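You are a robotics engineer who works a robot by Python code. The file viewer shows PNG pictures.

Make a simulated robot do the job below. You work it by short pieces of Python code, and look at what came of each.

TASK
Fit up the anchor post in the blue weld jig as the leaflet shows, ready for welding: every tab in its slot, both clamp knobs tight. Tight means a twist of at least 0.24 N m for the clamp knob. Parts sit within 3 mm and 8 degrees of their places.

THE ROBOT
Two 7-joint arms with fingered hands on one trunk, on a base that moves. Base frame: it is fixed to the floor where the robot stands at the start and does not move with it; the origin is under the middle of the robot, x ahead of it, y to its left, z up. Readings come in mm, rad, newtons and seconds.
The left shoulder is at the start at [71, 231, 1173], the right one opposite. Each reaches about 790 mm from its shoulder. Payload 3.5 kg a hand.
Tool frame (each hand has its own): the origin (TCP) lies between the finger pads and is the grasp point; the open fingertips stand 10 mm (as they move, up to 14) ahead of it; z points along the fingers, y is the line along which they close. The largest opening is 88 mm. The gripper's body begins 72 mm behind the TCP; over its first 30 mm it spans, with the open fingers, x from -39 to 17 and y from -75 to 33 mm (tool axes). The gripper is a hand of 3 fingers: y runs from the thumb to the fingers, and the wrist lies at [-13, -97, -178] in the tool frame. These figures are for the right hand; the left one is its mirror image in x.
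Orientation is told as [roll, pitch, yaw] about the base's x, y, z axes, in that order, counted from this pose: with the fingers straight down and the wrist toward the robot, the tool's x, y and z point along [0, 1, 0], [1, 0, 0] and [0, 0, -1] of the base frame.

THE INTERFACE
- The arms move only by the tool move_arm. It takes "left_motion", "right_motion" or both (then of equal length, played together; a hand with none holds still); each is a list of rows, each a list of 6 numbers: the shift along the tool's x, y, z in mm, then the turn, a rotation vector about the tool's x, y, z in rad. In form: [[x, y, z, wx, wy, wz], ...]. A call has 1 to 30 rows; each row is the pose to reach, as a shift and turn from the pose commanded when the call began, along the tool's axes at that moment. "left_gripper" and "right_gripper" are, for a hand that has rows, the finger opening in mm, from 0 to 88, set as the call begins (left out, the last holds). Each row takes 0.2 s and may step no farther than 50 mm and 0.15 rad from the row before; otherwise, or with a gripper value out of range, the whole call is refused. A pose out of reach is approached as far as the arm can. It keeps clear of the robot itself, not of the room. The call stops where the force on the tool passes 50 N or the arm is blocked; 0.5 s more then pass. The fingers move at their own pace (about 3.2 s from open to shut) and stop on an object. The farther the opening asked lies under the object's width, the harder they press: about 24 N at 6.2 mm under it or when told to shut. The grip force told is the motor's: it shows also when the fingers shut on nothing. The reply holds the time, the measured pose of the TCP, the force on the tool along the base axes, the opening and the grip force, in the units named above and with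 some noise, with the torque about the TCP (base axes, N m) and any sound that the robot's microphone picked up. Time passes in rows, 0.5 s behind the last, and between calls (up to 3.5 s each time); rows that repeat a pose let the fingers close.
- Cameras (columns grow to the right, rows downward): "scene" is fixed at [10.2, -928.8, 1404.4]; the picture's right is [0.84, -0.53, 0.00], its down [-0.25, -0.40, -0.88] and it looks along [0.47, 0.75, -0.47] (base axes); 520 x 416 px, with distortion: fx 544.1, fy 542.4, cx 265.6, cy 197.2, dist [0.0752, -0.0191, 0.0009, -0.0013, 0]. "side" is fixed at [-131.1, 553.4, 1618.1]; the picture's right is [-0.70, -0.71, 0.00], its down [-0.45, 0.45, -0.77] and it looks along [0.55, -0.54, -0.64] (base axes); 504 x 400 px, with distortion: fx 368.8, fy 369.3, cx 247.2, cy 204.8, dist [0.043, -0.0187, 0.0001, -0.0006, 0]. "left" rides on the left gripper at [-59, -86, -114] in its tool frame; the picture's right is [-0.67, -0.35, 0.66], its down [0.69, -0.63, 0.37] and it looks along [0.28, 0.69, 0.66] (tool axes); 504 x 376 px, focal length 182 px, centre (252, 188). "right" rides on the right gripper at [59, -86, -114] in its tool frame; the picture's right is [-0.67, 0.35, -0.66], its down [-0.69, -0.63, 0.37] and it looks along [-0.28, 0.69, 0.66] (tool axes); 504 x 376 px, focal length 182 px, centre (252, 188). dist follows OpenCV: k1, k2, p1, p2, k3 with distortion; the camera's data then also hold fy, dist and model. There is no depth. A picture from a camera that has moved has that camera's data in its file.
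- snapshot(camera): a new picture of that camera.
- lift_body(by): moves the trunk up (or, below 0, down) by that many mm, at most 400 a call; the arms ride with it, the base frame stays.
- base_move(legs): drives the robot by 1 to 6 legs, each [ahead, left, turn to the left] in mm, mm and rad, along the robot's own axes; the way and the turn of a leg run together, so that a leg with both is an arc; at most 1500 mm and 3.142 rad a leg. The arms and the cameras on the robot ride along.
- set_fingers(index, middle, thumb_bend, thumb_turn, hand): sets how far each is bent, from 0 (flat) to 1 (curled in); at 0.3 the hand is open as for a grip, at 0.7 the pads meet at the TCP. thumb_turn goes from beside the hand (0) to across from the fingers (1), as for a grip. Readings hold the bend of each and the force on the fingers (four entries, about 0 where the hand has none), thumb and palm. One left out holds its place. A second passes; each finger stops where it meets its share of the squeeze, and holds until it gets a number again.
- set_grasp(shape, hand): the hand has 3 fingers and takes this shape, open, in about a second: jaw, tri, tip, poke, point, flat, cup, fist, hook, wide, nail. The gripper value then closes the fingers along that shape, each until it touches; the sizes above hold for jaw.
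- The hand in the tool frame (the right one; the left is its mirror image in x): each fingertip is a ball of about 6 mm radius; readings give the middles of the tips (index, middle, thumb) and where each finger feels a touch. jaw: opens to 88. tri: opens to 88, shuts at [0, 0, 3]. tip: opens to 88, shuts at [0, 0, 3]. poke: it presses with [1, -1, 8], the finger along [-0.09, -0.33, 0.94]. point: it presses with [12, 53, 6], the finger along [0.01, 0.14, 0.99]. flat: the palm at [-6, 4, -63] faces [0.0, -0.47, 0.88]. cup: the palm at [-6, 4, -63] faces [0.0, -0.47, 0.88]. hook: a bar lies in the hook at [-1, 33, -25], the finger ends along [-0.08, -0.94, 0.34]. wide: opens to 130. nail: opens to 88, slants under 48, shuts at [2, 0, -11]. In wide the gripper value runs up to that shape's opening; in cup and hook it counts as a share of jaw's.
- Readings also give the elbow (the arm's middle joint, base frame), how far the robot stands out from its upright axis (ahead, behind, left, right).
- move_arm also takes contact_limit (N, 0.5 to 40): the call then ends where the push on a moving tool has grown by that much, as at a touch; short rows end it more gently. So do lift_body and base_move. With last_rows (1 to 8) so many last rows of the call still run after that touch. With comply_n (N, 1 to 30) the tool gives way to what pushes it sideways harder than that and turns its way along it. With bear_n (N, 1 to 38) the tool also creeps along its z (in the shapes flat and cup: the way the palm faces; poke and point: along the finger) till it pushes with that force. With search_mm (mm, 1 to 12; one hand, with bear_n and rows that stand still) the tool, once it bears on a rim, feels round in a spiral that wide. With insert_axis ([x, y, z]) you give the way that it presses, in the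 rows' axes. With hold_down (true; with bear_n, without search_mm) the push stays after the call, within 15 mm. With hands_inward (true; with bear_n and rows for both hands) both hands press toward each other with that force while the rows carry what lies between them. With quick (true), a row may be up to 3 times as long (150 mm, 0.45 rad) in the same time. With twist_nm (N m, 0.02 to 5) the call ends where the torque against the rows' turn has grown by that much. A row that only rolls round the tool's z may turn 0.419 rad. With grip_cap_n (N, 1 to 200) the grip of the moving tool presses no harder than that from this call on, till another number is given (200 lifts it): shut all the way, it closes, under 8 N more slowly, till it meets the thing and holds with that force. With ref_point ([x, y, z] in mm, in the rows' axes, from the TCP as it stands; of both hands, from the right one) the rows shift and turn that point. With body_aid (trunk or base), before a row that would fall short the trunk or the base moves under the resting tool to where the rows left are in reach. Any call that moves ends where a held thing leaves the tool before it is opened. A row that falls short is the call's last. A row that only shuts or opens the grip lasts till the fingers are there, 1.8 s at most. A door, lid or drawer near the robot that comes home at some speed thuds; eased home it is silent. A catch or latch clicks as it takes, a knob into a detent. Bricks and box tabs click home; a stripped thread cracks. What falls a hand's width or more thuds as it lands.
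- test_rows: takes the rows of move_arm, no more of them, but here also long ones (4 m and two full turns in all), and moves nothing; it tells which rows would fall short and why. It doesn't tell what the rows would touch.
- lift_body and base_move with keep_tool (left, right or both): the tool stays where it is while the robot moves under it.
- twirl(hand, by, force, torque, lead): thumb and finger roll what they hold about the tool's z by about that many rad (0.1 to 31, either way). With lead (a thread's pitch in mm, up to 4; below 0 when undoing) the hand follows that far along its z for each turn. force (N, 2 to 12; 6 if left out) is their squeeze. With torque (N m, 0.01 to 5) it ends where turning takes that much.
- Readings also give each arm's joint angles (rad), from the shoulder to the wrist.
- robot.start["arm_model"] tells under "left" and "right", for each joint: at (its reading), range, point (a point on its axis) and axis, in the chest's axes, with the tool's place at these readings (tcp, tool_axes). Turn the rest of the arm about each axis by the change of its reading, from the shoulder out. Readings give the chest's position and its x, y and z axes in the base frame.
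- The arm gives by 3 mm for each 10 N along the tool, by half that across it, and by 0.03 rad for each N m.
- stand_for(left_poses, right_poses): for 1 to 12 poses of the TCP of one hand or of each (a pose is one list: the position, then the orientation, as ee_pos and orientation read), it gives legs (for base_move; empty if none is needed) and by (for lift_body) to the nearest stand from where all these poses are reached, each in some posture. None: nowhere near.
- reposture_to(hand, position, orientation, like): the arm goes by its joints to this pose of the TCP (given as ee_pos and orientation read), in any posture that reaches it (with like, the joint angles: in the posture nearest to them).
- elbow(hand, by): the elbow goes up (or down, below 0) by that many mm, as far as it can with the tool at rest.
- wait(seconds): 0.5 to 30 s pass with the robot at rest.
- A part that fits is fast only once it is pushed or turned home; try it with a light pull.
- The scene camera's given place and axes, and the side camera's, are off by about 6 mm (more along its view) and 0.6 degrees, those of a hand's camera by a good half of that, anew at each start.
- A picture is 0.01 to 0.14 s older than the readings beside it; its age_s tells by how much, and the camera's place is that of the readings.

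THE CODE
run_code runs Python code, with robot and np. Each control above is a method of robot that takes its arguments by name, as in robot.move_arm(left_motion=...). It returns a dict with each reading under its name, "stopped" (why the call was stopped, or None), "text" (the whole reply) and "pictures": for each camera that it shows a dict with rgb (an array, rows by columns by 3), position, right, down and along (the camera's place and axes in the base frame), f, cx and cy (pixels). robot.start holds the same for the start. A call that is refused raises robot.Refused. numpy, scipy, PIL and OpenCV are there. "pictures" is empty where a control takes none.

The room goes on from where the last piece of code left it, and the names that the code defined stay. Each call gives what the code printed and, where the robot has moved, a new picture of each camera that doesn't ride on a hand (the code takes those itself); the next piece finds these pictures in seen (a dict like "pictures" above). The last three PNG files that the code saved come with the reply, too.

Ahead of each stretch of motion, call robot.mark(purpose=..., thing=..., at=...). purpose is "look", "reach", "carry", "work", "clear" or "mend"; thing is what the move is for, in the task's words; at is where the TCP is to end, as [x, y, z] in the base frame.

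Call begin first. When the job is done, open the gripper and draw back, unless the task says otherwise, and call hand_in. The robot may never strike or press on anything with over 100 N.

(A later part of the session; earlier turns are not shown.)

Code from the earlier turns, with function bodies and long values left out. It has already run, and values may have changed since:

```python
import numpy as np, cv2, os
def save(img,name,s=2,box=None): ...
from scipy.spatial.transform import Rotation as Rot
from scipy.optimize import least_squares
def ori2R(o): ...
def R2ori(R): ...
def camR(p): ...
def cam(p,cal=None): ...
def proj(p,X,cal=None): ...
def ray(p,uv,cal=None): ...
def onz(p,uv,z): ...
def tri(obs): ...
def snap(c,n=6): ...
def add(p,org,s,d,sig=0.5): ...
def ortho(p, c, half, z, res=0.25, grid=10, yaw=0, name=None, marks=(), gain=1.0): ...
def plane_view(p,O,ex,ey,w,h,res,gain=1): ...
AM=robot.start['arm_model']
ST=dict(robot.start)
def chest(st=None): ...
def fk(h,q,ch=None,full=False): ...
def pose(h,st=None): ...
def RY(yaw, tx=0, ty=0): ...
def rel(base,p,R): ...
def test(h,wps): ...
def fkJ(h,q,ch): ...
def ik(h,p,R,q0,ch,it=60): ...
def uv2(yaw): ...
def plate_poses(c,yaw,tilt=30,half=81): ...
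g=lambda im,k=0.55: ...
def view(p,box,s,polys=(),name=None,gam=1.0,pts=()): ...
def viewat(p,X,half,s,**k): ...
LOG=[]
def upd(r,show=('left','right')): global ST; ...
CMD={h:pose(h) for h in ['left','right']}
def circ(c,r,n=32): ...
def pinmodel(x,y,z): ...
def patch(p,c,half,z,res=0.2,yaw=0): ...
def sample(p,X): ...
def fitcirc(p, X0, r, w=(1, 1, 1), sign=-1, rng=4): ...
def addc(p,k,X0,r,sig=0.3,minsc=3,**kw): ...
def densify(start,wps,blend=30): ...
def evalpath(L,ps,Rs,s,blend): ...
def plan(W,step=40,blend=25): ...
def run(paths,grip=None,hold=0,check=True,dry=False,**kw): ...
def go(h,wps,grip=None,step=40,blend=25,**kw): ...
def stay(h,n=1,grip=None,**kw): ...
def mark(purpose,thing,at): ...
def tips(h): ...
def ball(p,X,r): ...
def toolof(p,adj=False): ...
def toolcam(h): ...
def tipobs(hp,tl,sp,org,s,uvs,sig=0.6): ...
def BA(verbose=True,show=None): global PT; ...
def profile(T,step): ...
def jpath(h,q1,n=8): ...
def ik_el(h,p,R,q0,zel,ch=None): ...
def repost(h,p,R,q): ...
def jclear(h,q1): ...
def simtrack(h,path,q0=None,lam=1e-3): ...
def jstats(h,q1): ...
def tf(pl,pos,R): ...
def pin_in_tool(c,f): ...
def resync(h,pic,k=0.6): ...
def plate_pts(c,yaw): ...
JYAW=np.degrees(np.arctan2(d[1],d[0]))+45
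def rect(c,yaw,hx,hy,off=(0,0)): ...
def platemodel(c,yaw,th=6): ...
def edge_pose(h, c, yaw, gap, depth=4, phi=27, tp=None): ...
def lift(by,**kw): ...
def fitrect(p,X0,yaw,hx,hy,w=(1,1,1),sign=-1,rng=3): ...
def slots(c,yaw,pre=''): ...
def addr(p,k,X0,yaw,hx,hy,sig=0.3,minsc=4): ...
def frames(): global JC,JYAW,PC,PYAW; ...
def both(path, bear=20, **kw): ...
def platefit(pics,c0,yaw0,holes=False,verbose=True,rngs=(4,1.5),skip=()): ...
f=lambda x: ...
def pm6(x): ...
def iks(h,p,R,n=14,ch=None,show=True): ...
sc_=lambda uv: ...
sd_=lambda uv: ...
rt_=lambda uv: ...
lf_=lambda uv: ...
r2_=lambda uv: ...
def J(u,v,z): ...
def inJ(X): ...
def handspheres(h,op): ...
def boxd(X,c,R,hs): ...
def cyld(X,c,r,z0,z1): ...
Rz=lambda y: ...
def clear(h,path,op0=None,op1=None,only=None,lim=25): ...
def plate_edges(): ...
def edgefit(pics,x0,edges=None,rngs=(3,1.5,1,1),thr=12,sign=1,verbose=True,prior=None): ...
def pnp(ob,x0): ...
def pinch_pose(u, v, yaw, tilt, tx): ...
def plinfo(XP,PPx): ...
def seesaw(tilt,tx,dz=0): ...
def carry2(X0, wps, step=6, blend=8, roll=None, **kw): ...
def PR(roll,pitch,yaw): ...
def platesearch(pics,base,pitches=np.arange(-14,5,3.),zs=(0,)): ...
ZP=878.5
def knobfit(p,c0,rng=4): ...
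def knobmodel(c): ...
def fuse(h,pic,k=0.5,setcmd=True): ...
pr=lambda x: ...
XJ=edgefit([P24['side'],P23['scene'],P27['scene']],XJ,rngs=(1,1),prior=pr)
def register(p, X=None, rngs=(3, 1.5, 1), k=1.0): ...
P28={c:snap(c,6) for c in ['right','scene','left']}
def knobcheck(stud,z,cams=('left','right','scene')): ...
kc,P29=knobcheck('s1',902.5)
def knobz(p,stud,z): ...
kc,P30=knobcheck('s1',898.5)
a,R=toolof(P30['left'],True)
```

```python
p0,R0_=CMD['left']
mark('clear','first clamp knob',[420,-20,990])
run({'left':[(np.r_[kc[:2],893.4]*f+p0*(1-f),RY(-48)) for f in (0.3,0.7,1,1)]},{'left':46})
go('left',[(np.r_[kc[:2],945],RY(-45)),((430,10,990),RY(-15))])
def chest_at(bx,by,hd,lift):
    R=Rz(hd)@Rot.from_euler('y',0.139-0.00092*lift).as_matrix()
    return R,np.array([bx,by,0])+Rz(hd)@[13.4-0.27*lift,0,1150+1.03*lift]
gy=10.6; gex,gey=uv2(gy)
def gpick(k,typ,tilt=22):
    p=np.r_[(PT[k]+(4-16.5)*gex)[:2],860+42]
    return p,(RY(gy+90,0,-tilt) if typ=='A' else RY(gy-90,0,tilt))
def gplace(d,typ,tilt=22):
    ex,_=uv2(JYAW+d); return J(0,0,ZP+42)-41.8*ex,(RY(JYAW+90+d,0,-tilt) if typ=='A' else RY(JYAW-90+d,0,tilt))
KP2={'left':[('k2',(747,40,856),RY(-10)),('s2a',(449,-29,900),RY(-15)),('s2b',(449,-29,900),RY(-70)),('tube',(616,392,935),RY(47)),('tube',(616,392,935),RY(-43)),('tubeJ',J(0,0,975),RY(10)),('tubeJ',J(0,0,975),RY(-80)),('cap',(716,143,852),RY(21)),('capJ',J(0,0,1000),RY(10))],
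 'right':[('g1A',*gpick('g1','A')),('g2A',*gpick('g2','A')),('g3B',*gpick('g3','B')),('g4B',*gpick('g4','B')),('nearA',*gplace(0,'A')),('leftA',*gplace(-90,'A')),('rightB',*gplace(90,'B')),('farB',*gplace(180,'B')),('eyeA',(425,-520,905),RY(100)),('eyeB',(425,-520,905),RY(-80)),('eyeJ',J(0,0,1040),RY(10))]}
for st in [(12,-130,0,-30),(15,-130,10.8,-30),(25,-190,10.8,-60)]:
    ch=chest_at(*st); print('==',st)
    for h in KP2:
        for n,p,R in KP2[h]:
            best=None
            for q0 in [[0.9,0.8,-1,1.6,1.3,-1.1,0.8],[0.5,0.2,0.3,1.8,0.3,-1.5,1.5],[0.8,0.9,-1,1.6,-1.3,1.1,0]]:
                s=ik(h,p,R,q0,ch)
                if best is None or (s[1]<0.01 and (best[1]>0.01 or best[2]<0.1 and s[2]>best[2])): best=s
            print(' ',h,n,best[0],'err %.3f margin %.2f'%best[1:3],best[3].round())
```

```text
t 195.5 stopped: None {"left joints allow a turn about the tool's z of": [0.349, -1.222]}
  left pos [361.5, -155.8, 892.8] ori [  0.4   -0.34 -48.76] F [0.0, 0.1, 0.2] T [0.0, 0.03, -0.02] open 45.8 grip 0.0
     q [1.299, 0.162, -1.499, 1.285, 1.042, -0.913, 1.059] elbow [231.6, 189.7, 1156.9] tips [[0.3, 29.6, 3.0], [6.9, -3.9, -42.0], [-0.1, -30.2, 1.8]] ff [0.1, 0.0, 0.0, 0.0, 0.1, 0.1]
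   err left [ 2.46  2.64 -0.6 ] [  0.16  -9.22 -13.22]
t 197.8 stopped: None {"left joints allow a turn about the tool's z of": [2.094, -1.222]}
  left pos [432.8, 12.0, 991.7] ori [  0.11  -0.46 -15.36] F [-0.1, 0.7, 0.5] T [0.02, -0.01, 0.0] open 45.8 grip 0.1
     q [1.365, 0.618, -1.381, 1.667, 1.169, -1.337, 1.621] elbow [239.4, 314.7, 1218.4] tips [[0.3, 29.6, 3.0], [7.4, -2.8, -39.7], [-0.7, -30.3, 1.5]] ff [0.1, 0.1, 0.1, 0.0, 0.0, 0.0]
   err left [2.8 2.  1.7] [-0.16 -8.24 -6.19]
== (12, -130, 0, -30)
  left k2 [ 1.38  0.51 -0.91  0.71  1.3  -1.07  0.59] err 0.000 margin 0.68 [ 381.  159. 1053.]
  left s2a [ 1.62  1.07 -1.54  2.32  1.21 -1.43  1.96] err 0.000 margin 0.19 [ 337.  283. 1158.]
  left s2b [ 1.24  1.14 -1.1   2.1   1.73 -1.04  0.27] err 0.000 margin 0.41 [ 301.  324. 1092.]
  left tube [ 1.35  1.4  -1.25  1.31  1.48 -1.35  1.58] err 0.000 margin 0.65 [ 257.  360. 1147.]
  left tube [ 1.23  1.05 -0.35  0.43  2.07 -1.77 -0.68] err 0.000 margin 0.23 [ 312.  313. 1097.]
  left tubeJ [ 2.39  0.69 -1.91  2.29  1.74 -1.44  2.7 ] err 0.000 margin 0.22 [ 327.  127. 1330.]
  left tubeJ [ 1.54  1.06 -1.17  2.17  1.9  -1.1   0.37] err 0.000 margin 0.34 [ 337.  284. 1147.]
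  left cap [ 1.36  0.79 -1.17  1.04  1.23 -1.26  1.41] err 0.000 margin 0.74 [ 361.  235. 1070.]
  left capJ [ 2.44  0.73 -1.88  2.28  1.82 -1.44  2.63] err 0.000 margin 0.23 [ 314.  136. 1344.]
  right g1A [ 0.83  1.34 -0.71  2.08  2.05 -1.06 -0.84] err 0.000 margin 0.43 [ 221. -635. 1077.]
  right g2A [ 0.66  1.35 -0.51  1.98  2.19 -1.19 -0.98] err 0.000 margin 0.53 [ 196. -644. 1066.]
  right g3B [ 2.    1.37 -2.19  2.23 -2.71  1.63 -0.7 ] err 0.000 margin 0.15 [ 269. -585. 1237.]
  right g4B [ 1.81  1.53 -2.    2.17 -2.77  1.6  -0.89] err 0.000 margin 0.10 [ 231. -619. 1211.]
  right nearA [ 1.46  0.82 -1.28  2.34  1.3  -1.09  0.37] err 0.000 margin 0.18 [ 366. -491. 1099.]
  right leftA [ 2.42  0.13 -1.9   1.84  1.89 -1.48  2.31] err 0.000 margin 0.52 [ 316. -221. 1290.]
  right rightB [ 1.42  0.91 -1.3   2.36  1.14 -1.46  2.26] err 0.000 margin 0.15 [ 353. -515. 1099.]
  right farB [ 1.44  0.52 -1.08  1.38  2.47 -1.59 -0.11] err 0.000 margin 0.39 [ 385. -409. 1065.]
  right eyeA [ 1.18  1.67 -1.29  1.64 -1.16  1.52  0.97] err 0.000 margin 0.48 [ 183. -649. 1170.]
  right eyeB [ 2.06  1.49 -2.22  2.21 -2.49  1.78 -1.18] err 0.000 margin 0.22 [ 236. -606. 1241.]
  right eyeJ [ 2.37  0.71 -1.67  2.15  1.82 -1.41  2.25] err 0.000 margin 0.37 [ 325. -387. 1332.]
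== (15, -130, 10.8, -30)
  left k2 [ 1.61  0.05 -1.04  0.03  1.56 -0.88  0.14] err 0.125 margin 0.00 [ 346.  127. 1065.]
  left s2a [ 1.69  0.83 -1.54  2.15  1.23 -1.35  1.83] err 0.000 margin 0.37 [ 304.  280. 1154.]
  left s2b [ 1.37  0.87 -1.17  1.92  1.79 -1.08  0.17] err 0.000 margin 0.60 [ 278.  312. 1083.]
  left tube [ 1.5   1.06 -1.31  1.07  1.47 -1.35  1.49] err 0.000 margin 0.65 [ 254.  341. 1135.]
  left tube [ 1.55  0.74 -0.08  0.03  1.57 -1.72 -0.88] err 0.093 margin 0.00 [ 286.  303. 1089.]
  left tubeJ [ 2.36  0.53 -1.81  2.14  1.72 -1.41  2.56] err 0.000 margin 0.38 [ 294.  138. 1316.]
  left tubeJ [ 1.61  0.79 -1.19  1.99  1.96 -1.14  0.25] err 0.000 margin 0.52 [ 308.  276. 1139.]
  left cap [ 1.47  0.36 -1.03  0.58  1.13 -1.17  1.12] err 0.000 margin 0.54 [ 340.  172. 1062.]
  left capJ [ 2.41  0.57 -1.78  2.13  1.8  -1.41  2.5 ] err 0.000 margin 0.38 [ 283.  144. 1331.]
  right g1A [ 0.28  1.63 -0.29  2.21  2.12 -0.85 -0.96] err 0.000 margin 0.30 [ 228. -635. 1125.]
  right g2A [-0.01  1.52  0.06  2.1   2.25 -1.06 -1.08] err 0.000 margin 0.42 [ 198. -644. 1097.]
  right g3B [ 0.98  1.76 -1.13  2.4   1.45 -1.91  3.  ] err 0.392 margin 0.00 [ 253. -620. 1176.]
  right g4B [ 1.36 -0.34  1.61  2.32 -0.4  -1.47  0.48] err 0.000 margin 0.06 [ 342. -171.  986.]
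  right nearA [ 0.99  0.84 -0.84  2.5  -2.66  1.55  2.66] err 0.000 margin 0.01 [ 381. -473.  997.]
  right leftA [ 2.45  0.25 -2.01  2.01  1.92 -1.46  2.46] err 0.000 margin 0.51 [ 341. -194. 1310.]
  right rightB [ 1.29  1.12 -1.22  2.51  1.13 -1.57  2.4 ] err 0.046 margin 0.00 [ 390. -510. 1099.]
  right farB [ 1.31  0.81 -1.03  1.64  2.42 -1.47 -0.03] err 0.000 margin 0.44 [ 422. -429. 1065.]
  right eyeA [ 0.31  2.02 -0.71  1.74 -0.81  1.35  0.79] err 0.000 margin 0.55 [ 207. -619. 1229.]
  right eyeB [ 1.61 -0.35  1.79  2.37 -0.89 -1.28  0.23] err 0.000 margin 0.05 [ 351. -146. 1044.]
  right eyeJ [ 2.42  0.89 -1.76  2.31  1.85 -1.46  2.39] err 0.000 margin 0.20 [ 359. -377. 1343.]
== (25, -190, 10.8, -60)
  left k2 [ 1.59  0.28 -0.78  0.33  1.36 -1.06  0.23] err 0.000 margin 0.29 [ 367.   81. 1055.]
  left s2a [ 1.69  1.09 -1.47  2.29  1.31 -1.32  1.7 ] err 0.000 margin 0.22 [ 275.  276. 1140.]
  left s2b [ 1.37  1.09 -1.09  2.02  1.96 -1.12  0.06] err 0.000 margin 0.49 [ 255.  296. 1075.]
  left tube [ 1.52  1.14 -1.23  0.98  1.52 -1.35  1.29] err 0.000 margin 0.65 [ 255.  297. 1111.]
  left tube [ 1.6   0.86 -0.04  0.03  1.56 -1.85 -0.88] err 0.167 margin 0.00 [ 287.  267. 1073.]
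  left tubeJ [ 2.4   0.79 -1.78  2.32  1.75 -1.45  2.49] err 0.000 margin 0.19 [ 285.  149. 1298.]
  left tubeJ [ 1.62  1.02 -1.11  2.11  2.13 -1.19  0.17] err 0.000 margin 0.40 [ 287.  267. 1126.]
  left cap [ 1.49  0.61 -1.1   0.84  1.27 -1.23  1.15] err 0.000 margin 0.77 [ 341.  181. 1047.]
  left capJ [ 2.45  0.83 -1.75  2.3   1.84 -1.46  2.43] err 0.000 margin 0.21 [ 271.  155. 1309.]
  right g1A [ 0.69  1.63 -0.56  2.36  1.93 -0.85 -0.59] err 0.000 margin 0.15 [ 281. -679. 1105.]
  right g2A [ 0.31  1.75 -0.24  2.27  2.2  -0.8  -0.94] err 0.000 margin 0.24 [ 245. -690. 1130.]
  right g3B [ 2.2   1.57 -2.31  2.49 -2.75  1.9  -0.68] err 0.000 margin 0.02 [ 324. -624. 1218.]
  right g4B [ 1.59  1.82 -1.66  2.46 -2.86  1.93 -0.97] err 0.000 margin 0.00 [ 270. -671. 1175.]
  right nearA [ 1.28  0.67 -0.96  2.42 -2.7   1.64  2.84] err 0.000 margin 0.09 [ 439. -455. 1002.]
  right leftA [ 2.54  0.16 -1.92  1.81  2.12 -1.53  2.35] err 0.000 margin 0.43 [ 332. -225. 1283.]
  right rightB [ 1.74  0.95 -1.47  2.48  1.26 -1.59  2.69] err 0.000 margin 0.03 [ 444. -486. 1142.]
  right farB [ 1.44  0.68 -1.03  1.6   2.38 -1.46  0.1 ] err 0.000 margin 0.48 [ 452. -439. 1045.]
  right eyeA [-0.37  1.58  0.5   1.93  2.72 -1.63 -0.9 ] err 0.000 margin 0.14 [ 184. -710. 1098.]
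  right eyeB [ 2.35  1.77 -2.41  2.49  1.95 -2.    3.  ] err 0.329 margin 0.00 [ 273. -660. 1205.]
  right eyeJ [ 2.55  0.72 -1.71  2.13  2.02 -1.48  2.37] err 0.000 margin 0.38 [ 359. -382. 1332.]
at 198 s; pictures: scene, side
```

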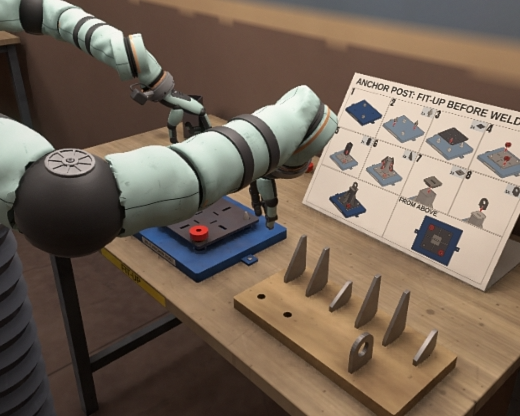

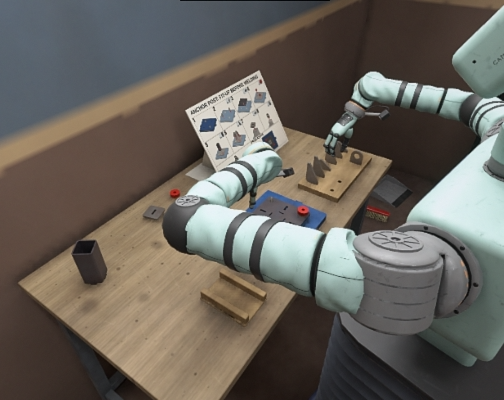

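```python
def swivel(h,p,R,q0,ch,n=26,step=0.16):
    def solve(q):
        for i in range(25):
            pos,Rt,Jm,pts=fkJ(h,q,ch)
            e=np.concatenate([(np.array(p)-pos)/300,cv2.Rodrigues(R@Rt.T)[0].ravel()])
            dq=Jm.T@np.linalg.solve(Jm@Jm.T+1e-4*np.eye(6),e); q=q+dq*min(1,0.3/max(1e-9,np.abs(dq).max()))
            if np.linalg.norm(e)<1e-5: break
        return q,Jm,pts[3],np.linalg.norm(e)
    q,Jm,el,e=solve(np.array(q0,float)); out=[(q,el,e)]; n0=np.linalg.svd(Jm)[2][-1]
    for sg in (1,-1):
        qq=q.copy(); nn=n0*sg
        for i in range(n//2):
            qq,Jm,el,e=solve(qq+step*nn); v=np.linalg.svd(Jm)[2][-1]; nn=v*np.sign(v@nn)
            out=out+[(qq,el,e)] if sg>0 else [(qq,el,e)]+out
    return out
for st in [(12,-130,0,0),(-90,0,0,100)]:
    ch=chest_at(*st)
    for n,(p,R) in [('g4B10',gpick('g4','B',10)),('g4B25',gpick('g4','B',25))]:
        print(st,n)
        for q,el,e in swivel('right',p,R,[0.7,0.6,-0.3,2.0,0.8,-2.0,2.3],ch,n=14,step=0.5): print('   ',q,el.round(),'%.3f'%e)
ch=chest_at(12,-130,0,0)
for n,p,R in KP2['left'][:1]+KP2['left'][3:5]: print(n,ik('left',p,R,[0.9,0.8,-1,1.6,1.3,-1.1,0.8],ch))
```

```text
(12, -130, 0, 0) g4B10
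    [ 1.2  -0.48  1.29  1.99 -0.7  -1.47  0.79] [ 283. -205.  995.] 0.000
    [ 0.98 -0.4   1.01  1.98 -0.53 -1.69  0.97] [ 268. -235.  955.] 0.000
    [ 0.81 -0.28  0.77  1.97 -0.32 -1.92  1.19] [ 253. -274.  922.] 0.000
    [ 0.69 -0.13  0.57  1.97 -0.07 -2.14  1.44] [ 240. -320.  899.] 0.000
    [ 0.61  0.02  0.42  1.96  0.2  -2.35  1.71] [ 229. -366.  888.] 0.000
    [ 0.55  0.18  0.29  1.96  0.49 -2.54  2.  ] [ 220. -411.  886.] 0.000
    [ 0.52  0.33  0.17  1.96  0.8  -2.7   2.3 ] [ 213. -454.  894.] 0.000
    [ 0.5   0.48  0.06  1.95  1.11 -2.84  2.6 ] [ 209. -495.  909.] 0.000
    [ 0.5   0.68 -0.09  1.95  1.39 -2.89  2.88] [ 206. -542.  938.] 0.000
    [ 0.54  0.88 -0.25  1.96  1.5  -2.74  2.97] [ 207. -581.  980.] 0.000
    [ 0.66  1.13 -0.52  1.97  1.54 -2.45  3.01] [ 214. -616. 1044.] 0.000
    [ 0.86  1.3  -0.84  1.98  1.54 -2.2   3.02] [ 224. -628. 1103.] 0.000
    [ 1.12  1.39 -1.19  1.99  1.54 -2.    3.03] [ 235. -626. 1151.] 0.000
    [ 1.41  1.42 -1.56  1.99  1.53 -1.82  3.04] [ 246. -618. 1190.] 0.000
    [ 1.7   1.39 -1.93  1.99  1.52 -1.65  3.05] [ 258. -602. 1227.] 0.000
(12, -130, 0, 0) g4B25
    [ 1.23 -0.55  1.45  2.13 -0.45 -1.3   0.65] [ 273. -189. 1000.] 0.000
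    [ 0.98 -0.49  1.14  2.13 -0.36 -1.48  0.86] [ 253. -214.  956.] 0.000
    [ 0.77 -0.38  0.86  2.12 -0.23 -1.67  1.1 ] [ 232. -251.  917.] 0.000
    [ 0.6  -0.22  0.63  2.11 -0.05 -1.86  1.36] [ 212. -300.  887.] 0.000
    [ 0.49 -0.03  0.45  2.1   0.16 -2.05  1.64] [ 193. -357.  870.] 0.000
    [ 0.41  0.17  0.29  2.1   0.41 -2.2   1.95] [ 178. -418.  868.] 0.000
    [ 0.36  0.4   0.14  2.1   0.66 -2.32  2.26] [ 168. -480.  883.] 0.000
    [ 0.35  0.65 -0.01  2.09  0.9  -2.36  2.56] [ 163. -542.  917.] 0.000
    [ 0.38  0.93 -0.21  2.1   1.09 -2.28  2.81] [ 166. -598.  974.] 0.000
    [ 0.5   1.19 -0.47  2.1   1.19 -2.12  2.99] [ 177. -632. 1044.] 0.000
    [ 0.71  1.38 -0.79  2.12  1.22 -1.94  3.09] [ 192. -643. 1105.] 0.000
    [ 0.99  1.47 -1.15  2.13  1.22 -1.8   3.17] [ 206. -641. 1150.] 0.000
    [ 1.29  1.5  -1.52  2.13  1.21 -1.69  3.22] [ 219. -633. 1185.] 0.000
    [ 1.6   1.48 -1.89  2.13  1.19 -1.57  3.28] [ 233. -621. 1217.] 0.000
    [ 1.88  1.41 -2.26  2.12  1.16 -1.43  3.35] [ 250. -600. 1252.] 0.000
(-90, 0, 0, 100) g4B10
    [ 1.28  0.15  1.89  0.88 -1.4  -0.79  0.96] [ 236. -246. 1157.] 0.000
    [ 1.16  0.13  1.58  0.88 -1.08 -0.96  1.03] [ 223. -250. 1128.] 0.000
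    [ 1.03  0.15  1.26  0.88 -0.78 -1.12  1.14] [ 207. -263. 1102.] 0.000
    [ 0.91  0.21  0.94  0.87 -0.49 -1.27  1.29] [ 191. -285. 1083.] 0.000
    [ 0.81  0.31  0.63  0.87 -0.2  -1.39  1.46] [ 175. -314. 1073.] 0.000
    [ 0.75  0.44  0.31  0.86  0.1  -1.48  1.63] [ 163. -345. 1074.] 0.000
    [ 0.73  0.59 -0.02  0.86  0.39 -1.51  1.81] [ 154. -377. 1086.] 0.000
    [ 0.76  0.74 -0.36  0.86  0.67 -1.49  1.96] [ 152. -404. 1109.] 0.000
    [ 0.84  0.86 -0.73  0.87  0.92 -1.42  2.09] [ 156. -422. 1139.] 0.000
    [ 0.97  0.95 -1.12  0.88  1.13 -1.31  2.18] [ 165. -430. 1171.] 0.000
    [ 1.13  0.99 -1.52  0.88  1.33 -1.17  2.24] [ 178. -427. 1202.] 0.000
    [ 1.29  0.96 -1.92  0.88  1.52 -1.01  2.27] [ 193. -415. 1228.] 0.000
    [ 1.43  0.89 -2.3   0.87  1.73 -0.84  2.26] [ 210. -394. 1248.] 0.000
    [ 1.52  0.79 -2.64  0.87  2.   -0.68  2.19] [ 225. -368. 1258.] 0.000
    [ 1.56  0.67 -2.93  0.86  2.32 -0.54  2.05] [ 237. -342. 1260.] 0.000
(-90, 0, 0, 100) g4B25
    [ 1.28  0.07  1.96  1.11 -0.89 -0.62  0.5 ] [ 232. -223. 1148.] 0.000
    [ 1.12  0.03  1.63  1.11 -0.71 -0.8   0.72] [ 213. -226. 1109.] 0.000
    [ 0.95  0.05  1.3   1.11 -0.52 -0.96  0.95] [ 190. -241. 1075.] 0.000
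    [ 0.8   0.12  0.98  1.11 -0.32 -1.1   1.17] [ 165. -269. 1049.] 0.000
    [ 0.67  0.25  0.67  1.1  -0.1  -1.22  1.41] [ 142. -305. 1036.] 0.000
    [ 0.59  0.41  0.36  1.1   0.13 -1.3   1.64] [ 123. -348. 1037.] 0.000
    [ 0.55  0.6   0.04  1.09  0.37 -1.32  1.88] [ 110. -391. 1054.] 0.000
    [ 0.58  0.79 -0.3   1.1   0.58 -1.3   2.09] [ 107. -428. 1085.] 0.000
    [ 0.67  0.95 -0.66  1.1   0.76 -1.22  2.28] [ 114. -452. 1124.] 0.000
    [ 0.83  1.06 -1.05  1.11  0.9  -1.12  2.43] [ 127. -463. 1165.] 0.000
    [ 1.02  1.11 -1.45  1.12  1.   -0.99  2.56] [ 145. -461. 1201.] 0.000
    [ 1.23  1.1  -1.86  1.11  1.09 -0.85  2.68] [ 165. -448. 1233.] 0.000
    [ 1.41  1.02 -2.25  1.11  1.17 -0.69  2.8 ] [ 188. -425. 1259.] 0.000
    [ 1.55  0.89 -2.63  1.1   1.25 -0.5   2.93] [ 213. -390. 1275.] 0.000
    [ 1.61  0.71 -2.99  1.09  1.28 -0.28  3.11] [ 234. -348. 1277.] 0.000
k2 (array([ 1.37,  0.38, -0.84,  0.47,  1.26, -0.96,  0.4 ]), np.float64(2.3644746158943512e-11), 0.43021573707746186, array([ 375.09,  123.84, 1077.6 ]))
tube (array([ 1.24,  1.32, -1.19,  1.25,  1.41, -1.31,  1.57]), np.float64(5.35924892564062e-16), 0.6901384143062139, array([ 257.77,  355.07, 1156.53]))
tube (array([ 1.24,  0.95, -0.12,  0.25,  1.79, -1.74, -0.82]), np.float64(0.012121458711334214), 0.21260226258958292, array([ 327.  ,  286.73, 1142.52]))
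at 198 s; pictures: none, as the robot has not moved
```

```python
RG=np.array(AM['right']['range']).copy(); RG[5]=[-2.1,2.1]; RG[3,0]=0.25
def marg(q): return float(np.minimum(q-RG[:,0],RG[:,1]-q).min())
GP=[('g1A',*gpick('g1','A')),('g2A',*gpick('g2','A')),('nearA',*gplace(0,'A')),('leftA',*gplace(-90,'A')),('g3B',*gpick('g3','B',12)),('g4B',*gpick('g4','B',12)),('rightB',*gplace(90,'B',12)),('farB',*gplace(180,'B',12)),('eyeA',(425,-520,905),RY(100,0,-15)),('eyeJ',J(0,0,1040),RY(10,0,-15))]
for st in [(12,-130,0,-20),(12,-130,0,130),(5,-95,0,130),(-60,-90,0,60),(-90,0,0,100),(5,-95,-8,100)]:
    ch=chest_at(*st); out=[]
    for n,p,R in GP:
        sw=[(marg(q),q,el) for q,el,e in swivel('right',p,R,[0.9,0.8,-0.9,1.6,1.4,-1.3,2.3 if n in('g3B','g4B','leftA') else 0.5],ch,n=8,step=0.4) if e<0.003 and el[2]>1000]
        if not sw: out.append(n+':none'); continue
        m,q,el=max(sw,key=lambda s:s[0]); out.append('%s:%.2f(j%d,el%d)'%(n,m,np.minimum(q-RG[:,0],RG[:,1]-q).argmin()+1,el[2]-ch[1][2]))
    print(st,' '.join(out))
for st in [(5,-95,0,-50),(5,-95,-8,-20)]:
    ch=chest_at(*st)
    for n,p,R in KP2['left'][:4]: print(st,n,ik('left',p,R,[0.9,0.8,-1,1.6,1.3,-1.1,0.8],ch)[:3])
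```

```text
(12, -130, 0, -20) g1A:0.46(j4,el-118) g2A:0.56(j4,el-105) nearA:0.20(j4,el-117) leftA:0.50(j6,el146) g3B:-0.24(j7,el122) g4B:-0.05(j7,el-6) rightB:0.20(j4,el-64) farB:0.57(j5,el-46) eyeA:0.32(j5,el-46) eyeJ:0.49(j4,el220)
(12, -130, 0, 130) g1A:0.89(j4,el-148) g2A:0.85(j5,el-144) nearA:0.60(j4,el-266) leftA:0.36(j2,el-14) g3B:0.07(j6,el-154) g4B:0.23(j6,el-143) rightB:0.59(j4,el-172) farB:0.62(j5,el-116) eyeA:0.51(j5,el-116) eyeJ:0.61(j6,el112)
(5, -95, 0, 130) g1A:0.89(j5,el-145) g2A:0.76(j5,el-142) nearA:0.57(j4,el-261) leftA:0.44(j6,el-12) g3B:0.19(j6,el-146) g4B:0.35(j6,el-137) rightB:0.56(j6,el-254) farB:0.59(j5,el-115) eyeA:0.45(j5,el-117) eyeJ:0.55(j4,el115)
(-60, -90, 0, 60) g1A:0.78(j5,el-121) g2A:0.67(j5,el-116) nearA:0.57(j4,el-192) leftA:0.50(j3,el83) g3B:0.18(j7,el-71) g4B:0.35(j7,el-67) rightB:0.56(j4,el-111) farB:0.44(j5,el-74) eyeA:0.37(j5,el-91) eyeJ:0.61(j3,el171)
(-90, 0, 0, 100) g1A:0.62(j5,el-129) g2A:0.42(j4,el-117) nearA:0.74(j4,el-187) leftA:0.61(j6,el9) g3B:0.60(j7,el-91) g4B:0.67(j4,el-40) rightB:0.73(j4,el-162) farB:0.14(j4,el-81) eyeA:none eyeJ:0.60(j4,el85)
(5, -95, -8, 100) g1A:0.88(j5,el-145) g2A:0.77(j5,el-141) nearA:0.58(j4,el-218) leftA:0.39(j2,el9) g3B:0.14(j7,el-102) g4B:0.31(j7,el-96) rightB:0.58(j4,el-202) farB:0.53(j5,el-97) eyeA:0.46(j6,el-116) eyeJ:0.61(j4,el145)
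(5, -95, 0, -50) k2 (array([ 1.47,  0.47, -0.95,  0.69,  1.3 , -1.12,  0.66]), np.float64(1.0203705958880968e-15), 0.6589613248621566)
(5, -95, 0, -50) s2a (array([ 1.81,  0.97, -1.61,  2.27,  1.3 , -1.43,  2.05]), np.float64(4.641245714809236e-16), 0.23891582938131783)
(5, -95, 0, -50) s2b (array([ 1.38,  1.07, -1.15,  2.08,  1.72, -1.06,  0.39]), np.float64(2.67962446282031e-16), 0.4308373409334565)
(5, -95, 0, -50) tube (array([ 1.51,  1.41, -1.39,  1.4 ,  1.53, -1.41,  1.7 ]), np.float64(7.579122514774402e-16), 0.5862947335865509)
(5, -95, -8, -20) k2 (array([ 1.29,  0.69, -0.97,  0.91,  1.27, -1.09,  0.79]), np.float64(7.63810490250549e-16), 0.8785314728489915)
(5, -95, -8, -20) s2a (array([ 1.6 ,  1.11, -1.58,  2.36,  1.19, -1.51,  2.12]), np.float64(4.0472531970283075e-16), 0.15619169341642092)
(5, -95, -8, -20) s2b (array([ 1.14,  1.21, -1.06,  2.17,  1.6 , -1.02,  0.41]), np.float64(4.2368582882086796e-16), 0.34637457698650653)
(5, -95, -8, -20) tube (array([ 1.16,  1.58, -1.15,  1.48,  1.46, -1.36,  1.72]), np.float64(9.473903143468004e-16), 0.6357540997138205)
at 198 s; pictures: none, as the robot has not moved
```

```python
mark('reach','second clamp knob',PT['k2']-[0,0,3])
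r=upd(robot.base_move(legs=[[95,-98,0]])); print(r['robot x, y, heading'],r['chest position'])
r=upd(robot.lift_body(by=-150,keep_tool='both')); print(r['robot x, y, heading'],r['chest position'],r['chest axes'][0])
P31={c:snap(c,4) for c in ['right','scene','left','side']}
for h in CMD:
    CMD[h]=pose(h); fuse(h,P31[h],1.0); print(h,CMD[h][0])
    edgefit([P31[h]],XJ,rngs=(3,1.5,1),prior=lambda x:np.r_[(x[:3]-XJ[:3])*[.1,.1,1],(x[3:]-XJ[3:])*200])
print('seated plate',inJ(XJ[:3]))
K2=PT['k2'].copy(); Rk=RY(-8)
pp=plan({'left':[(K2+[-40,5,110],Rk),(K2+[0,0,35],Rk)]})['left']; clear('left',pp)
more=[(K2-[0,0,3],Rk),(K2+[-20,0,80],Rk),(PT['s2']+[0,0,60],RY(-25)),(PT['s2']+[0,0,10],RY(-25)),(PT['s2']+[0,0,8],RY(-100)),(PT['s2']+[0,0,8],RY(10))]
run({'left':pp+more},dry=True); print([q for q,e in simtrack('left',pp+more)[-7:]])
view(P31['left'],(0,0,504,376),2,pm6(XJ),'a.png',0.7,pts=[K2,PT['cap']]);
```

```text
t 199.7 stopped: None {}
  left pos [528.3, -87.6, 990.1] ori [  0.23  -0.46 -15.47] F [0.4, 0.0, 0.3] T [0.03, 0.0, 0.02] open 45.8 grip 0.1
     q [1.365, 0.62, -1.382, 1.667, 1.168, -1.335, 1.62] elbow [334.4, 215.9, 1223.2] tips [[0.3, 29.6, 3.0], [7.4, -2.8, -39.7], [-0.7, -30.3, 1.5]] ff [0.0, 0.0, 0.1, 0.1, 0.0, 0.0]
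  right pos [478.8, -442.3, 1006.7] ori [-0.46 -0.17 75.  ] F [0.6, 0.1, -0.1] T [0.03, 0.02, -0.02] open 27.1 grip 0.1
     q [0.693, 1.223, -0.592, 1.492, 2.327, -1.48, -0.661] elbow [180.5, -598.2, 1189.4] tips [[6.5, 19.4, 2.1], [-9.3, 18.6, 3.5], [0.0, -20.0, 1.5]] ff [0.1, 0.0, 0.1, 0.1, 0.1, 0.1]
[1.0, -98.4, -0.001] [-8.5, -100.3, 1252.9]
t 202.7 stopped: None {}
  left pos [525.3, -87.6, 992.2] ori [  0.11  -0.46 -15.47] F [0.0, -0.9, -0.5] T [-0.04, 0.01, 0.03] open 45.8 grip 0.0
     q [1.78, 0.815, -1.23, 1.913, 1.611, -1.656, 1.765] elbow [378.9, 235.7, 1157.9] tips [[0.3, 29.6, 3.0], [7.4, -2.8, -39.7], [-0.7, -30.3, 1.5]] ff [0.1, 0.0, 0.1, 0.1, 0.0, 0.1]
  right pos [478.7, -442.0, 1008.5] ori [-0.57 -0.17 75.  ] F [0.5, -0.1, 0.2] T [0.02, 0.03, 0.0] open 27.1 grip 0.0
     q [0.922, 1.576, -0.449, 1.7, 2.658, -1.642, -0.414] elbow [193.0, -619.2, 1124.1] tips [[6.5, 19.4, 2.1], [-9.3, 18.6, 3.5], [0.0, -20.0, 1.5]] ff [0.0, 0.0, 0.1, 0.0, 0.0, 0.0]
[0.8, -98.2, -0.001] [36.4, -99.0, 1100.2] [0.9796, 0.0005, -0.2011]
left [525.87 -87.44 991.5 ]
[('left', 74)] jig frame [  0.95  -1.99 878.17] rpy [ 0.   -0.04  0.04] med 0.12
right [ 478.35 -441.9  1008.66]
[('right', 110)] jig frame [  1.96  -0.14 878.12] rpy [ 0.05 -0.03 -0.04] med 0.19
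seated plate [  1.48  -1.04 877.99]
left {}
17 rows every row is in reach
left fingertips at the last pose, as now bent (base frame): [[478.0, -24.0, 891.0], [446.0, -22.0, 934.0], [420.0, -34.0, 892.0]]
[array([ 1.57,  0.58, -1.14,  0.82,  1.45, -1.14,  0.81]), array([ 1.53,  0.54, -1.16,  0.77,  1.41, -1.06,  0.78]), array([ 1.61,  0.69, -1.13,  1.02,  1.5 , -1.27,  0.94]), array([ 1.58,  1.05, -1.19,  2.3 ,  1.49, -1.57,  1.7 ]), array([ 1.46,  1.  , -1.24,  2.29,  1.31, -1.53,  1.71]), array([ 1.51,  1.04, -1.29,  1.89,  2.26, -1.1 , -0.44]), array([ 1.85,  0.84, -1.62,  2.24,  1.55, -1.83,  2.64])]
at 203 s; pictures: scene, side, a.png
```

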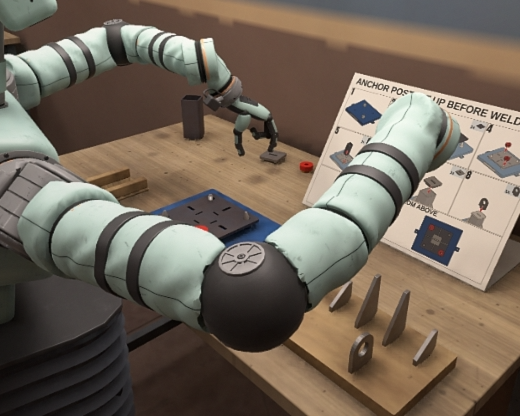

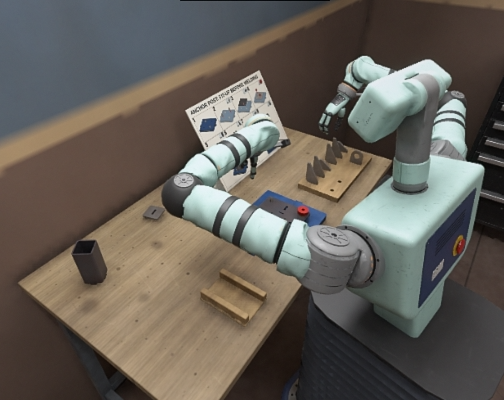

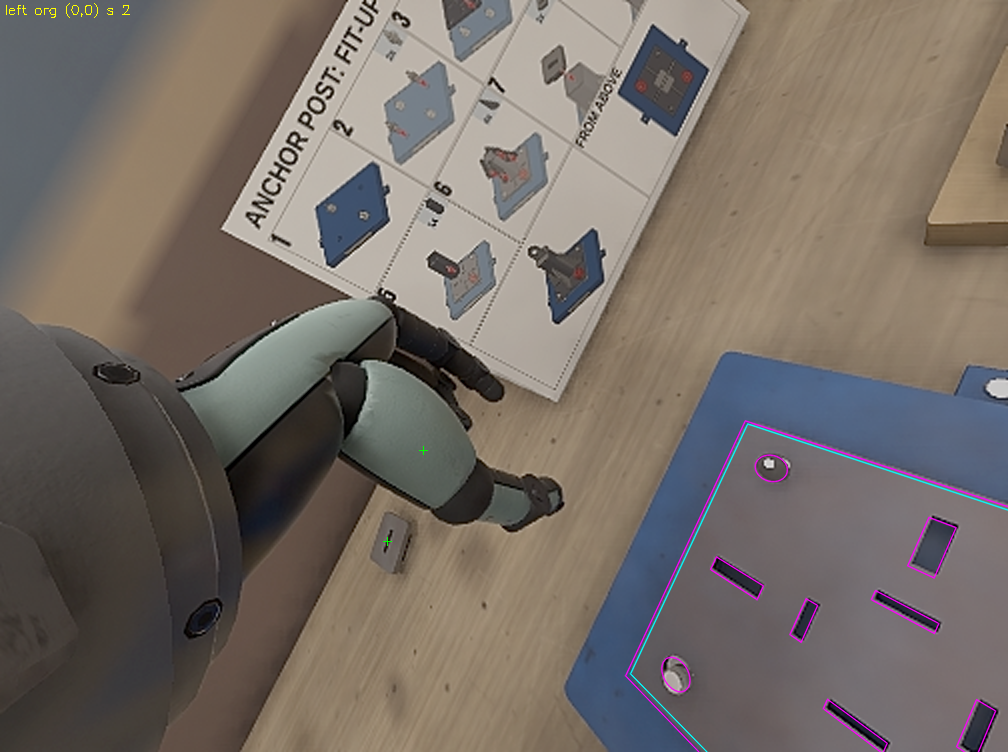

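```python
pp=plan({'left':[((610,20,985),RY(-12)),(K2+[-10,0,75],Rk),(K2+[0,0,16],Rk)]})['left']; clear('left',pp,lim=60)
run({'left':pp},hold=1)
P32={c:snap(c,4) for c in ['scene','left','side']}
p=P32['left']; a,R=fuse('left',p); kc=knobfit(p,K2,5); print(kc,a,R.T@(kc-a))
viewat(p,kc,60,8,polys=knobmodel(kc),name='a.png',gam=0.7)
viewat(P32['scene'],K2+[0,0,10],25,16,polys=[ball(P32['scene'],X,6) for X in a+np.array(ST['left_fingertips'])@R.T],name='b.png',gam=0.7)
view(p,(0,0,504,376),2,[],'c.png',0.7,pts=[K2,PT['cap'],PT['lfL']]);
```

```text
left {'table': (26.9, 11, [9.0, 28.0, 3.0])}
t 205.9 stopped: None {"left joints allow a turn about the tool's z of": [0.524, -0.873]}
  left pos [747.7, 39.1, 874.9] ori [-0.06  0.23 -8.08] F [0.1, 0.2, 0.0] T [-0.01, 0.0, -0.02] open 45.8 grip 0.0
     q [1.538, 0.578, -1.124, 0.831, 1.412, -1.122, 0.808] elbow [392.0, 190.4, 1069.1] tips [[0.3, 29.6, 3.0], [7.4, -2.8, -39.7], [-0.7, -30.3, 1.5]] ff [0.0, 0.0, 0.0, 0.0, 0.0, 0.0]
   err left [ 1.21 -0.54 -0.39] [-0.43  4.1  -1.37]
[746.59  39.04 859.29] [746.86  39.33 874.84] [-0.32 -0.2  15.54]
at 206 s; pictures: scene, side, a.png, b.png, c.png
```

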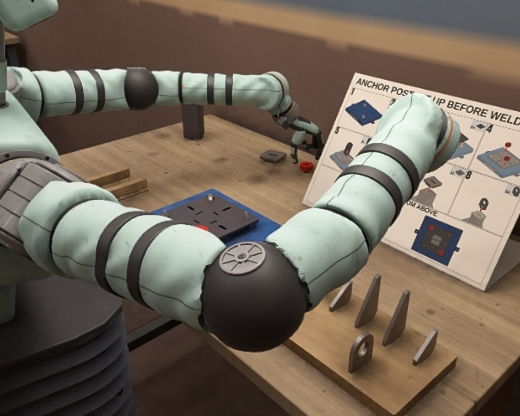

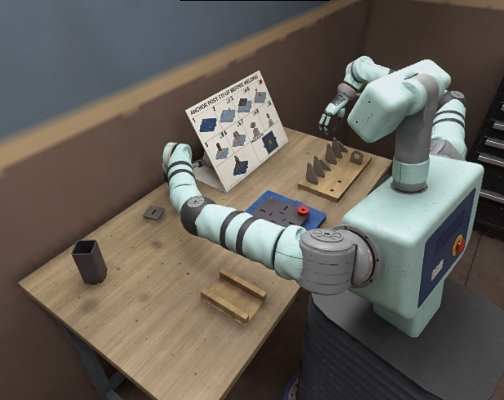

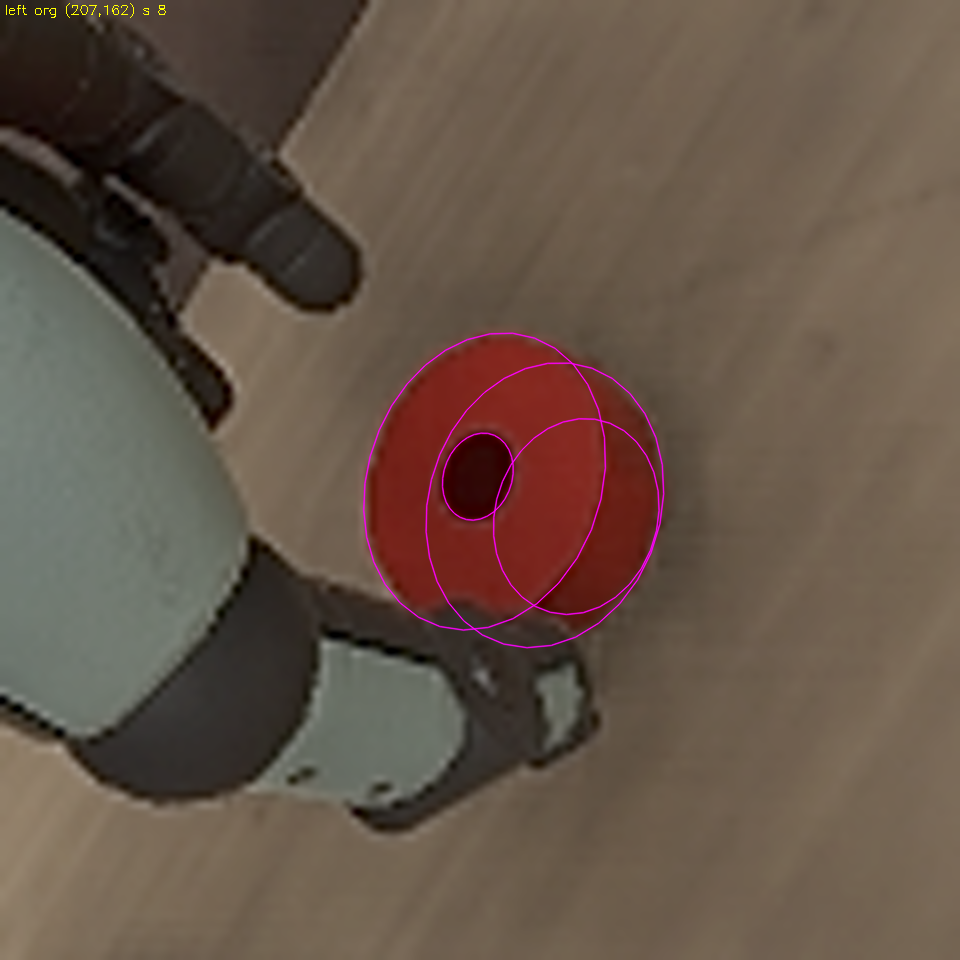

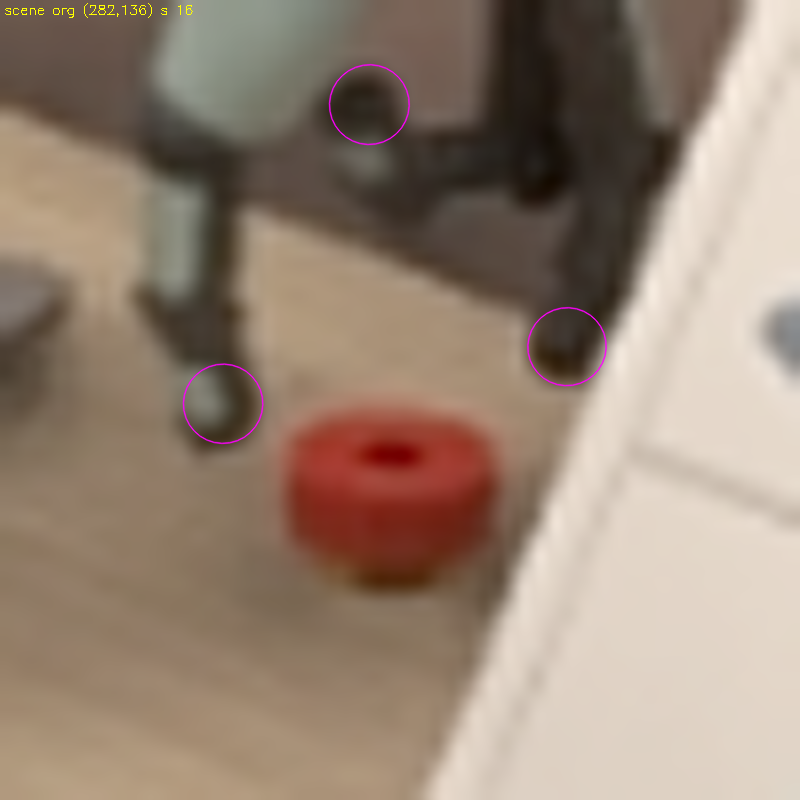

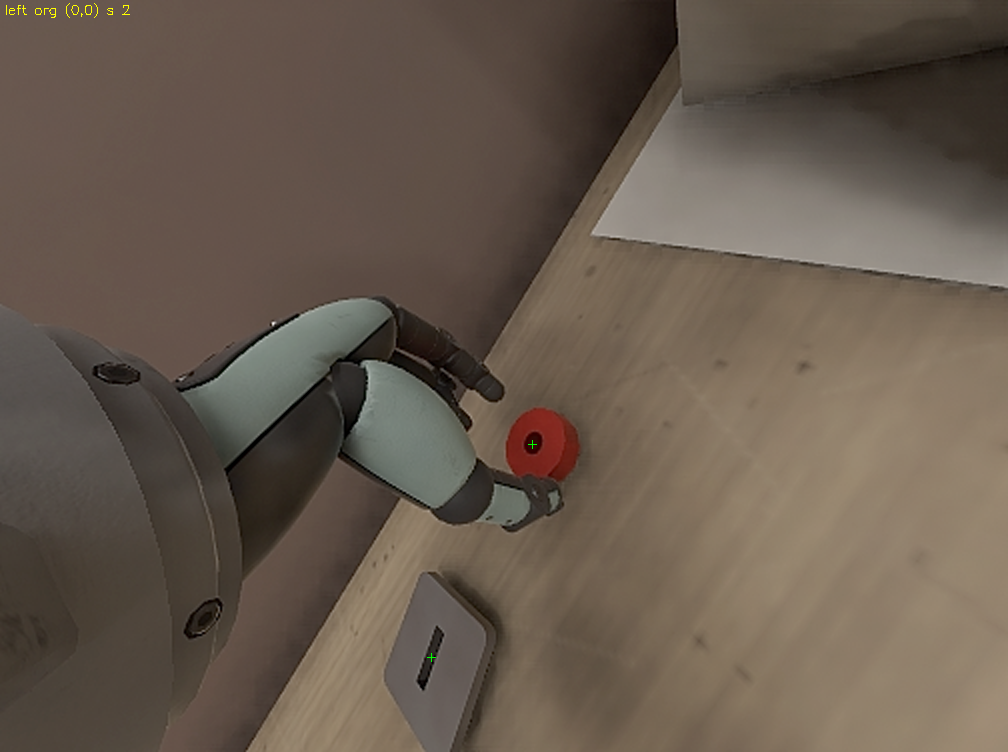

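```python
import inspect
tgt=np.array([kc[0],kc[1],856.0])
mark('reach','second clamp knob',tgt)
r=go('left',[(tgt,Rk)],step=10)
r=run({'left':[(tgt,Rk)]*5},{'left':20},grip_cap_n=10)
p=snap('left',6)
a,R=toolof(p)
k=knobfit(p,np.array([kc[0],kc[1],859.3])); print(k, R.T@(k-a))
viewat(p,k,60,7,polys=knobmodel(k)[:2],name='a.png',gam=0.7)
```

```text
t 207.1 stopped: None {"left joints allow a turn about the tool's z of": [0.524, -0.698]}
  left pos [747.1, 39.9, 855.5] ori [-0.06  0.23 -8.08] F [-0.3, 0.0, 0.6] T [-0.02, 0.02, 0.02] open 45.8 grip 0.0
     q [1.511, 0.559, -1.127, 0.805, 1.388, -1.082, 0.791] elbow [389.2, 187.1, 1059.2] tips [[0.3, 29.6, 3.0], [7.4, -2.8, -39.7], [-0.7, -30.3, 1.5]] ff [0.0, 0.0, 0.0, 0.1, 0.0, 0.0]
   err left [ 0.51  0.86 -0.5 ] [-0.43  4.1  -1.37]
t 208.6 stopped: None {'left_mean force': [-0.26, 0.11, -0.08], 'left_touch': [[-0.3, 17.1, 3.0], None, [0.0, -16.5, 1.9]], 'right_mean force': [0.08, -0.09, 0.15], "left joints allow a turn about the tool's z of": [0.524, -0.698]}
  left pos [747.0, 40.0, 855.8] ori [-0.06  0.23 -8.08] F [0.2, -0.3, 0.7] T [0.0, 0.0, 0.01] open 28.0 grip 10.1
     q [1.511, 0.559, -1.127, 0.805, 1.388, -1.082, 0.791] elbow [389.2, 187.1, 1059.2] tips [[1.0, 19.6, 3.3], [6.6, -2.9, -46.8], [0.1, -20.3, 2.1]] ff [8.0, 0.0, 0.0, 0.1, 8.3, 0.0]
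   err left [ 0.41  0.96 -0.2 ] [-0.43  4.1  -1.37]
[746.39  38.24 859.3 ] [-1.38 -1.27 -5.03]
at 209 s; pictures: scene, side, a.png
```

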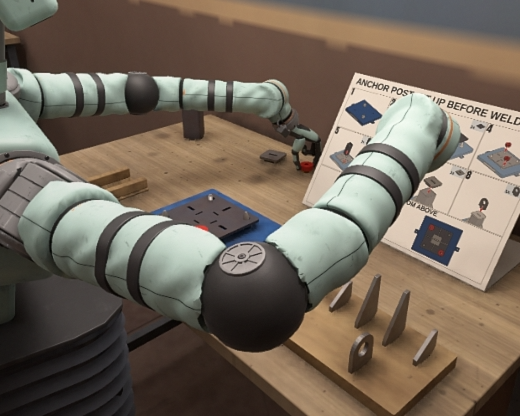

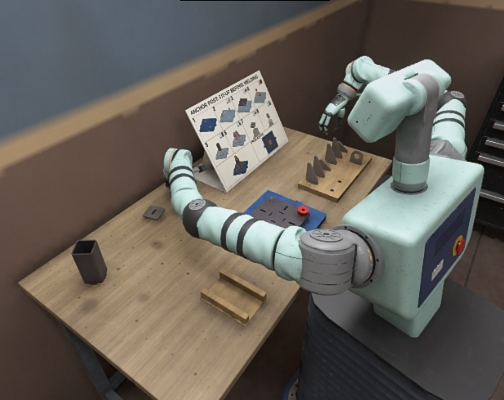

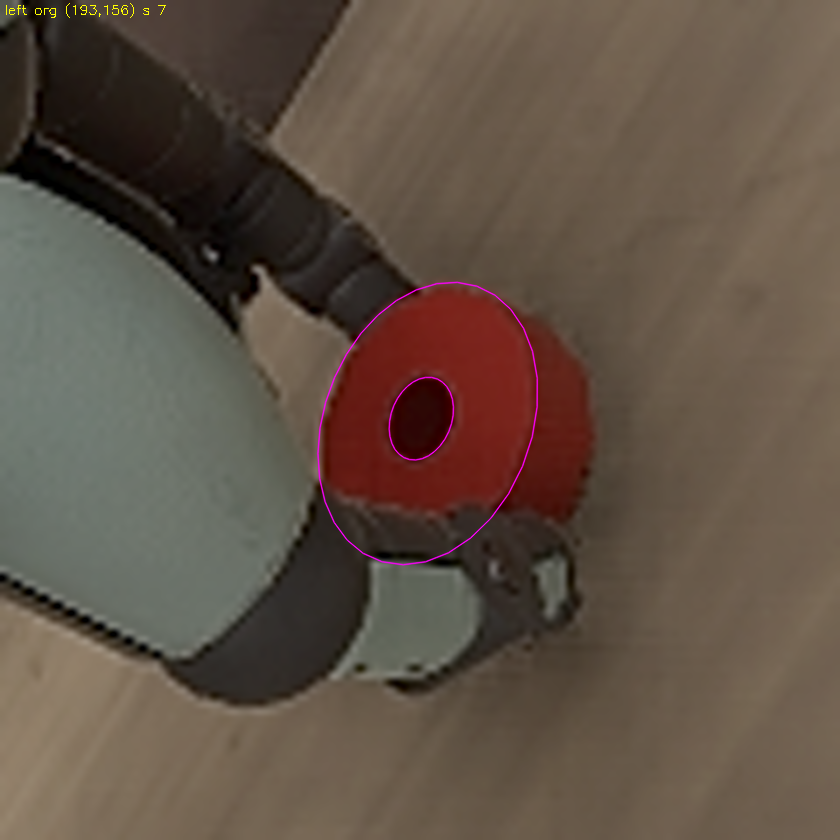

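```python
print(PT['s2'])
Rs=RY(-25)
s2=PT['s2']
hov=np.array([s2[0],s2[1],913.0])
wps=[(np.array([kc[0]-3,kc[1],890.]),Rk),(np.array([690,35,935.]),RY(-10)),(np.array([s2[0]+25,s2[1]+6,940.]),Rs),(np.array([s2[0],s2[1],930.]),Rs),(hov,Rs)]
pp=plan({'left':wps},35,20)
clear('left',pp['left'],lim=60)
run(pp,dry=True)
print(np.array([p for p,R in pp['left']]))
print(simtrack('left',pp['left']))
```

```text
[448.88 -28.66 887.13]
left {'table': (18.3, 0, [9.0, 18.0, 3.0]), 'jig': (44.3, 13, [9.0, 18.0, 3.0]), 'st2': (20.7, 13, [-0.0, -18.0, 2.0]), 'plate': (25.8, 13, [-0.0, -18.0, 2.0])}
14 rows every row is in reach
left fingertips at the last pose, as now bent (base frame): [[468.0, -37.0, 909.0], [450.0, -21.0, 959.0], [431.0, -20.0, 910.0]]
[[745.64  39.04 866.67]
 [739.51  38.69 888.58]
 [717.47  37.07 911.93]
 [690.98  34.25 930.66]
 [660.04  27.01 935.69]
 [627.7   18.38 936.44]
 [595.37   9.75 937.19]
 [563.03   1.13 937.94]
 [530.69  -7.5  938.69]
 [498.36 -16.13 939.43]
 [466.7  -24.32 936.13]
 [451.23 -28.09 925.4 ]
 [448.88 -28.66 916.02]
 [448.88 -28.66 913.  ]]
[(array([ 1.53,  0.56, -1.12,  0.8 ,  1.4 , -1.1 ,  0.79]), array([ 391.09,  185.35, 1062.27])), (array([ 1.55,  0.6 , -1.12,  0.88,  1.42, -1.16,  0.84]), array([ 390.3 ,  197.13, 1072.33])), (array([ 1.55,  0.7 , -1.12,  1.08,  1.44, -1.25,  0.96]), array([ 384.6 ,  223.86, 1082.86])), (array([ 1.55,  0.79, -1.12,  1.27,  1.46, -1.32,  1.07]), array([ 377.19,  247.13, 1092.48])), (array([ 1.54,  0.86, -1.12,  1.45,  1.47, -1.36,  1.16]), array([ 369.03,  266.32, 1096.22])), (array([ 1.52,  0.91, -1.13,  1.61,  1.46, -1.39,  1.24]), array([ 361.35,  281.52, 1098.47])), (array([ 1.51,  0.96, -1.13,  1.76,  1.46, -1.41,  1.31]), array([ 354.63,  293.31, 1101.14])), (array([ 1.51,  0.99, -1.13,  1.89,  1.46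, -1.44,  1.39]), array([ 349.08,  302.2 , 1104.06])), (array([ 1.51,  1.02, -1.14,  2.01,  1.46, -1.47,  1.46]), array([ 344.93,  308.41, 1107.13])), (array([ 1.51,  1.04, -1.15,  2.13,  1.47, -1.5 ,  1.53]), array([ 342.44,  311.95, 1110.29])), (array([ 1.52,  1.04, -1.16,  2.24,  1.46, -1.54,  1.63]), array([ 342.27,  312.17, 1111.23])), (array([ 1.5 ,  1.03, -1.18,  2.29,  1.42, -1.57,  1.69]), array([ 343.42,  310.57, 1105.58])), (array([ 1.48,  1.02, -1.19,  2.3 ,  1.39, -1.57,  1.7 ]), array([ 343.56,  310.18, 1099.07])), (array([ 1.48,  1.02, -1.2 ,  2.3 ,  1.37, -1.56,  1.7 ]), array([ 343.5 ,  310.15, 1096.88]))]
at 209 s; pictures: scene, side
```

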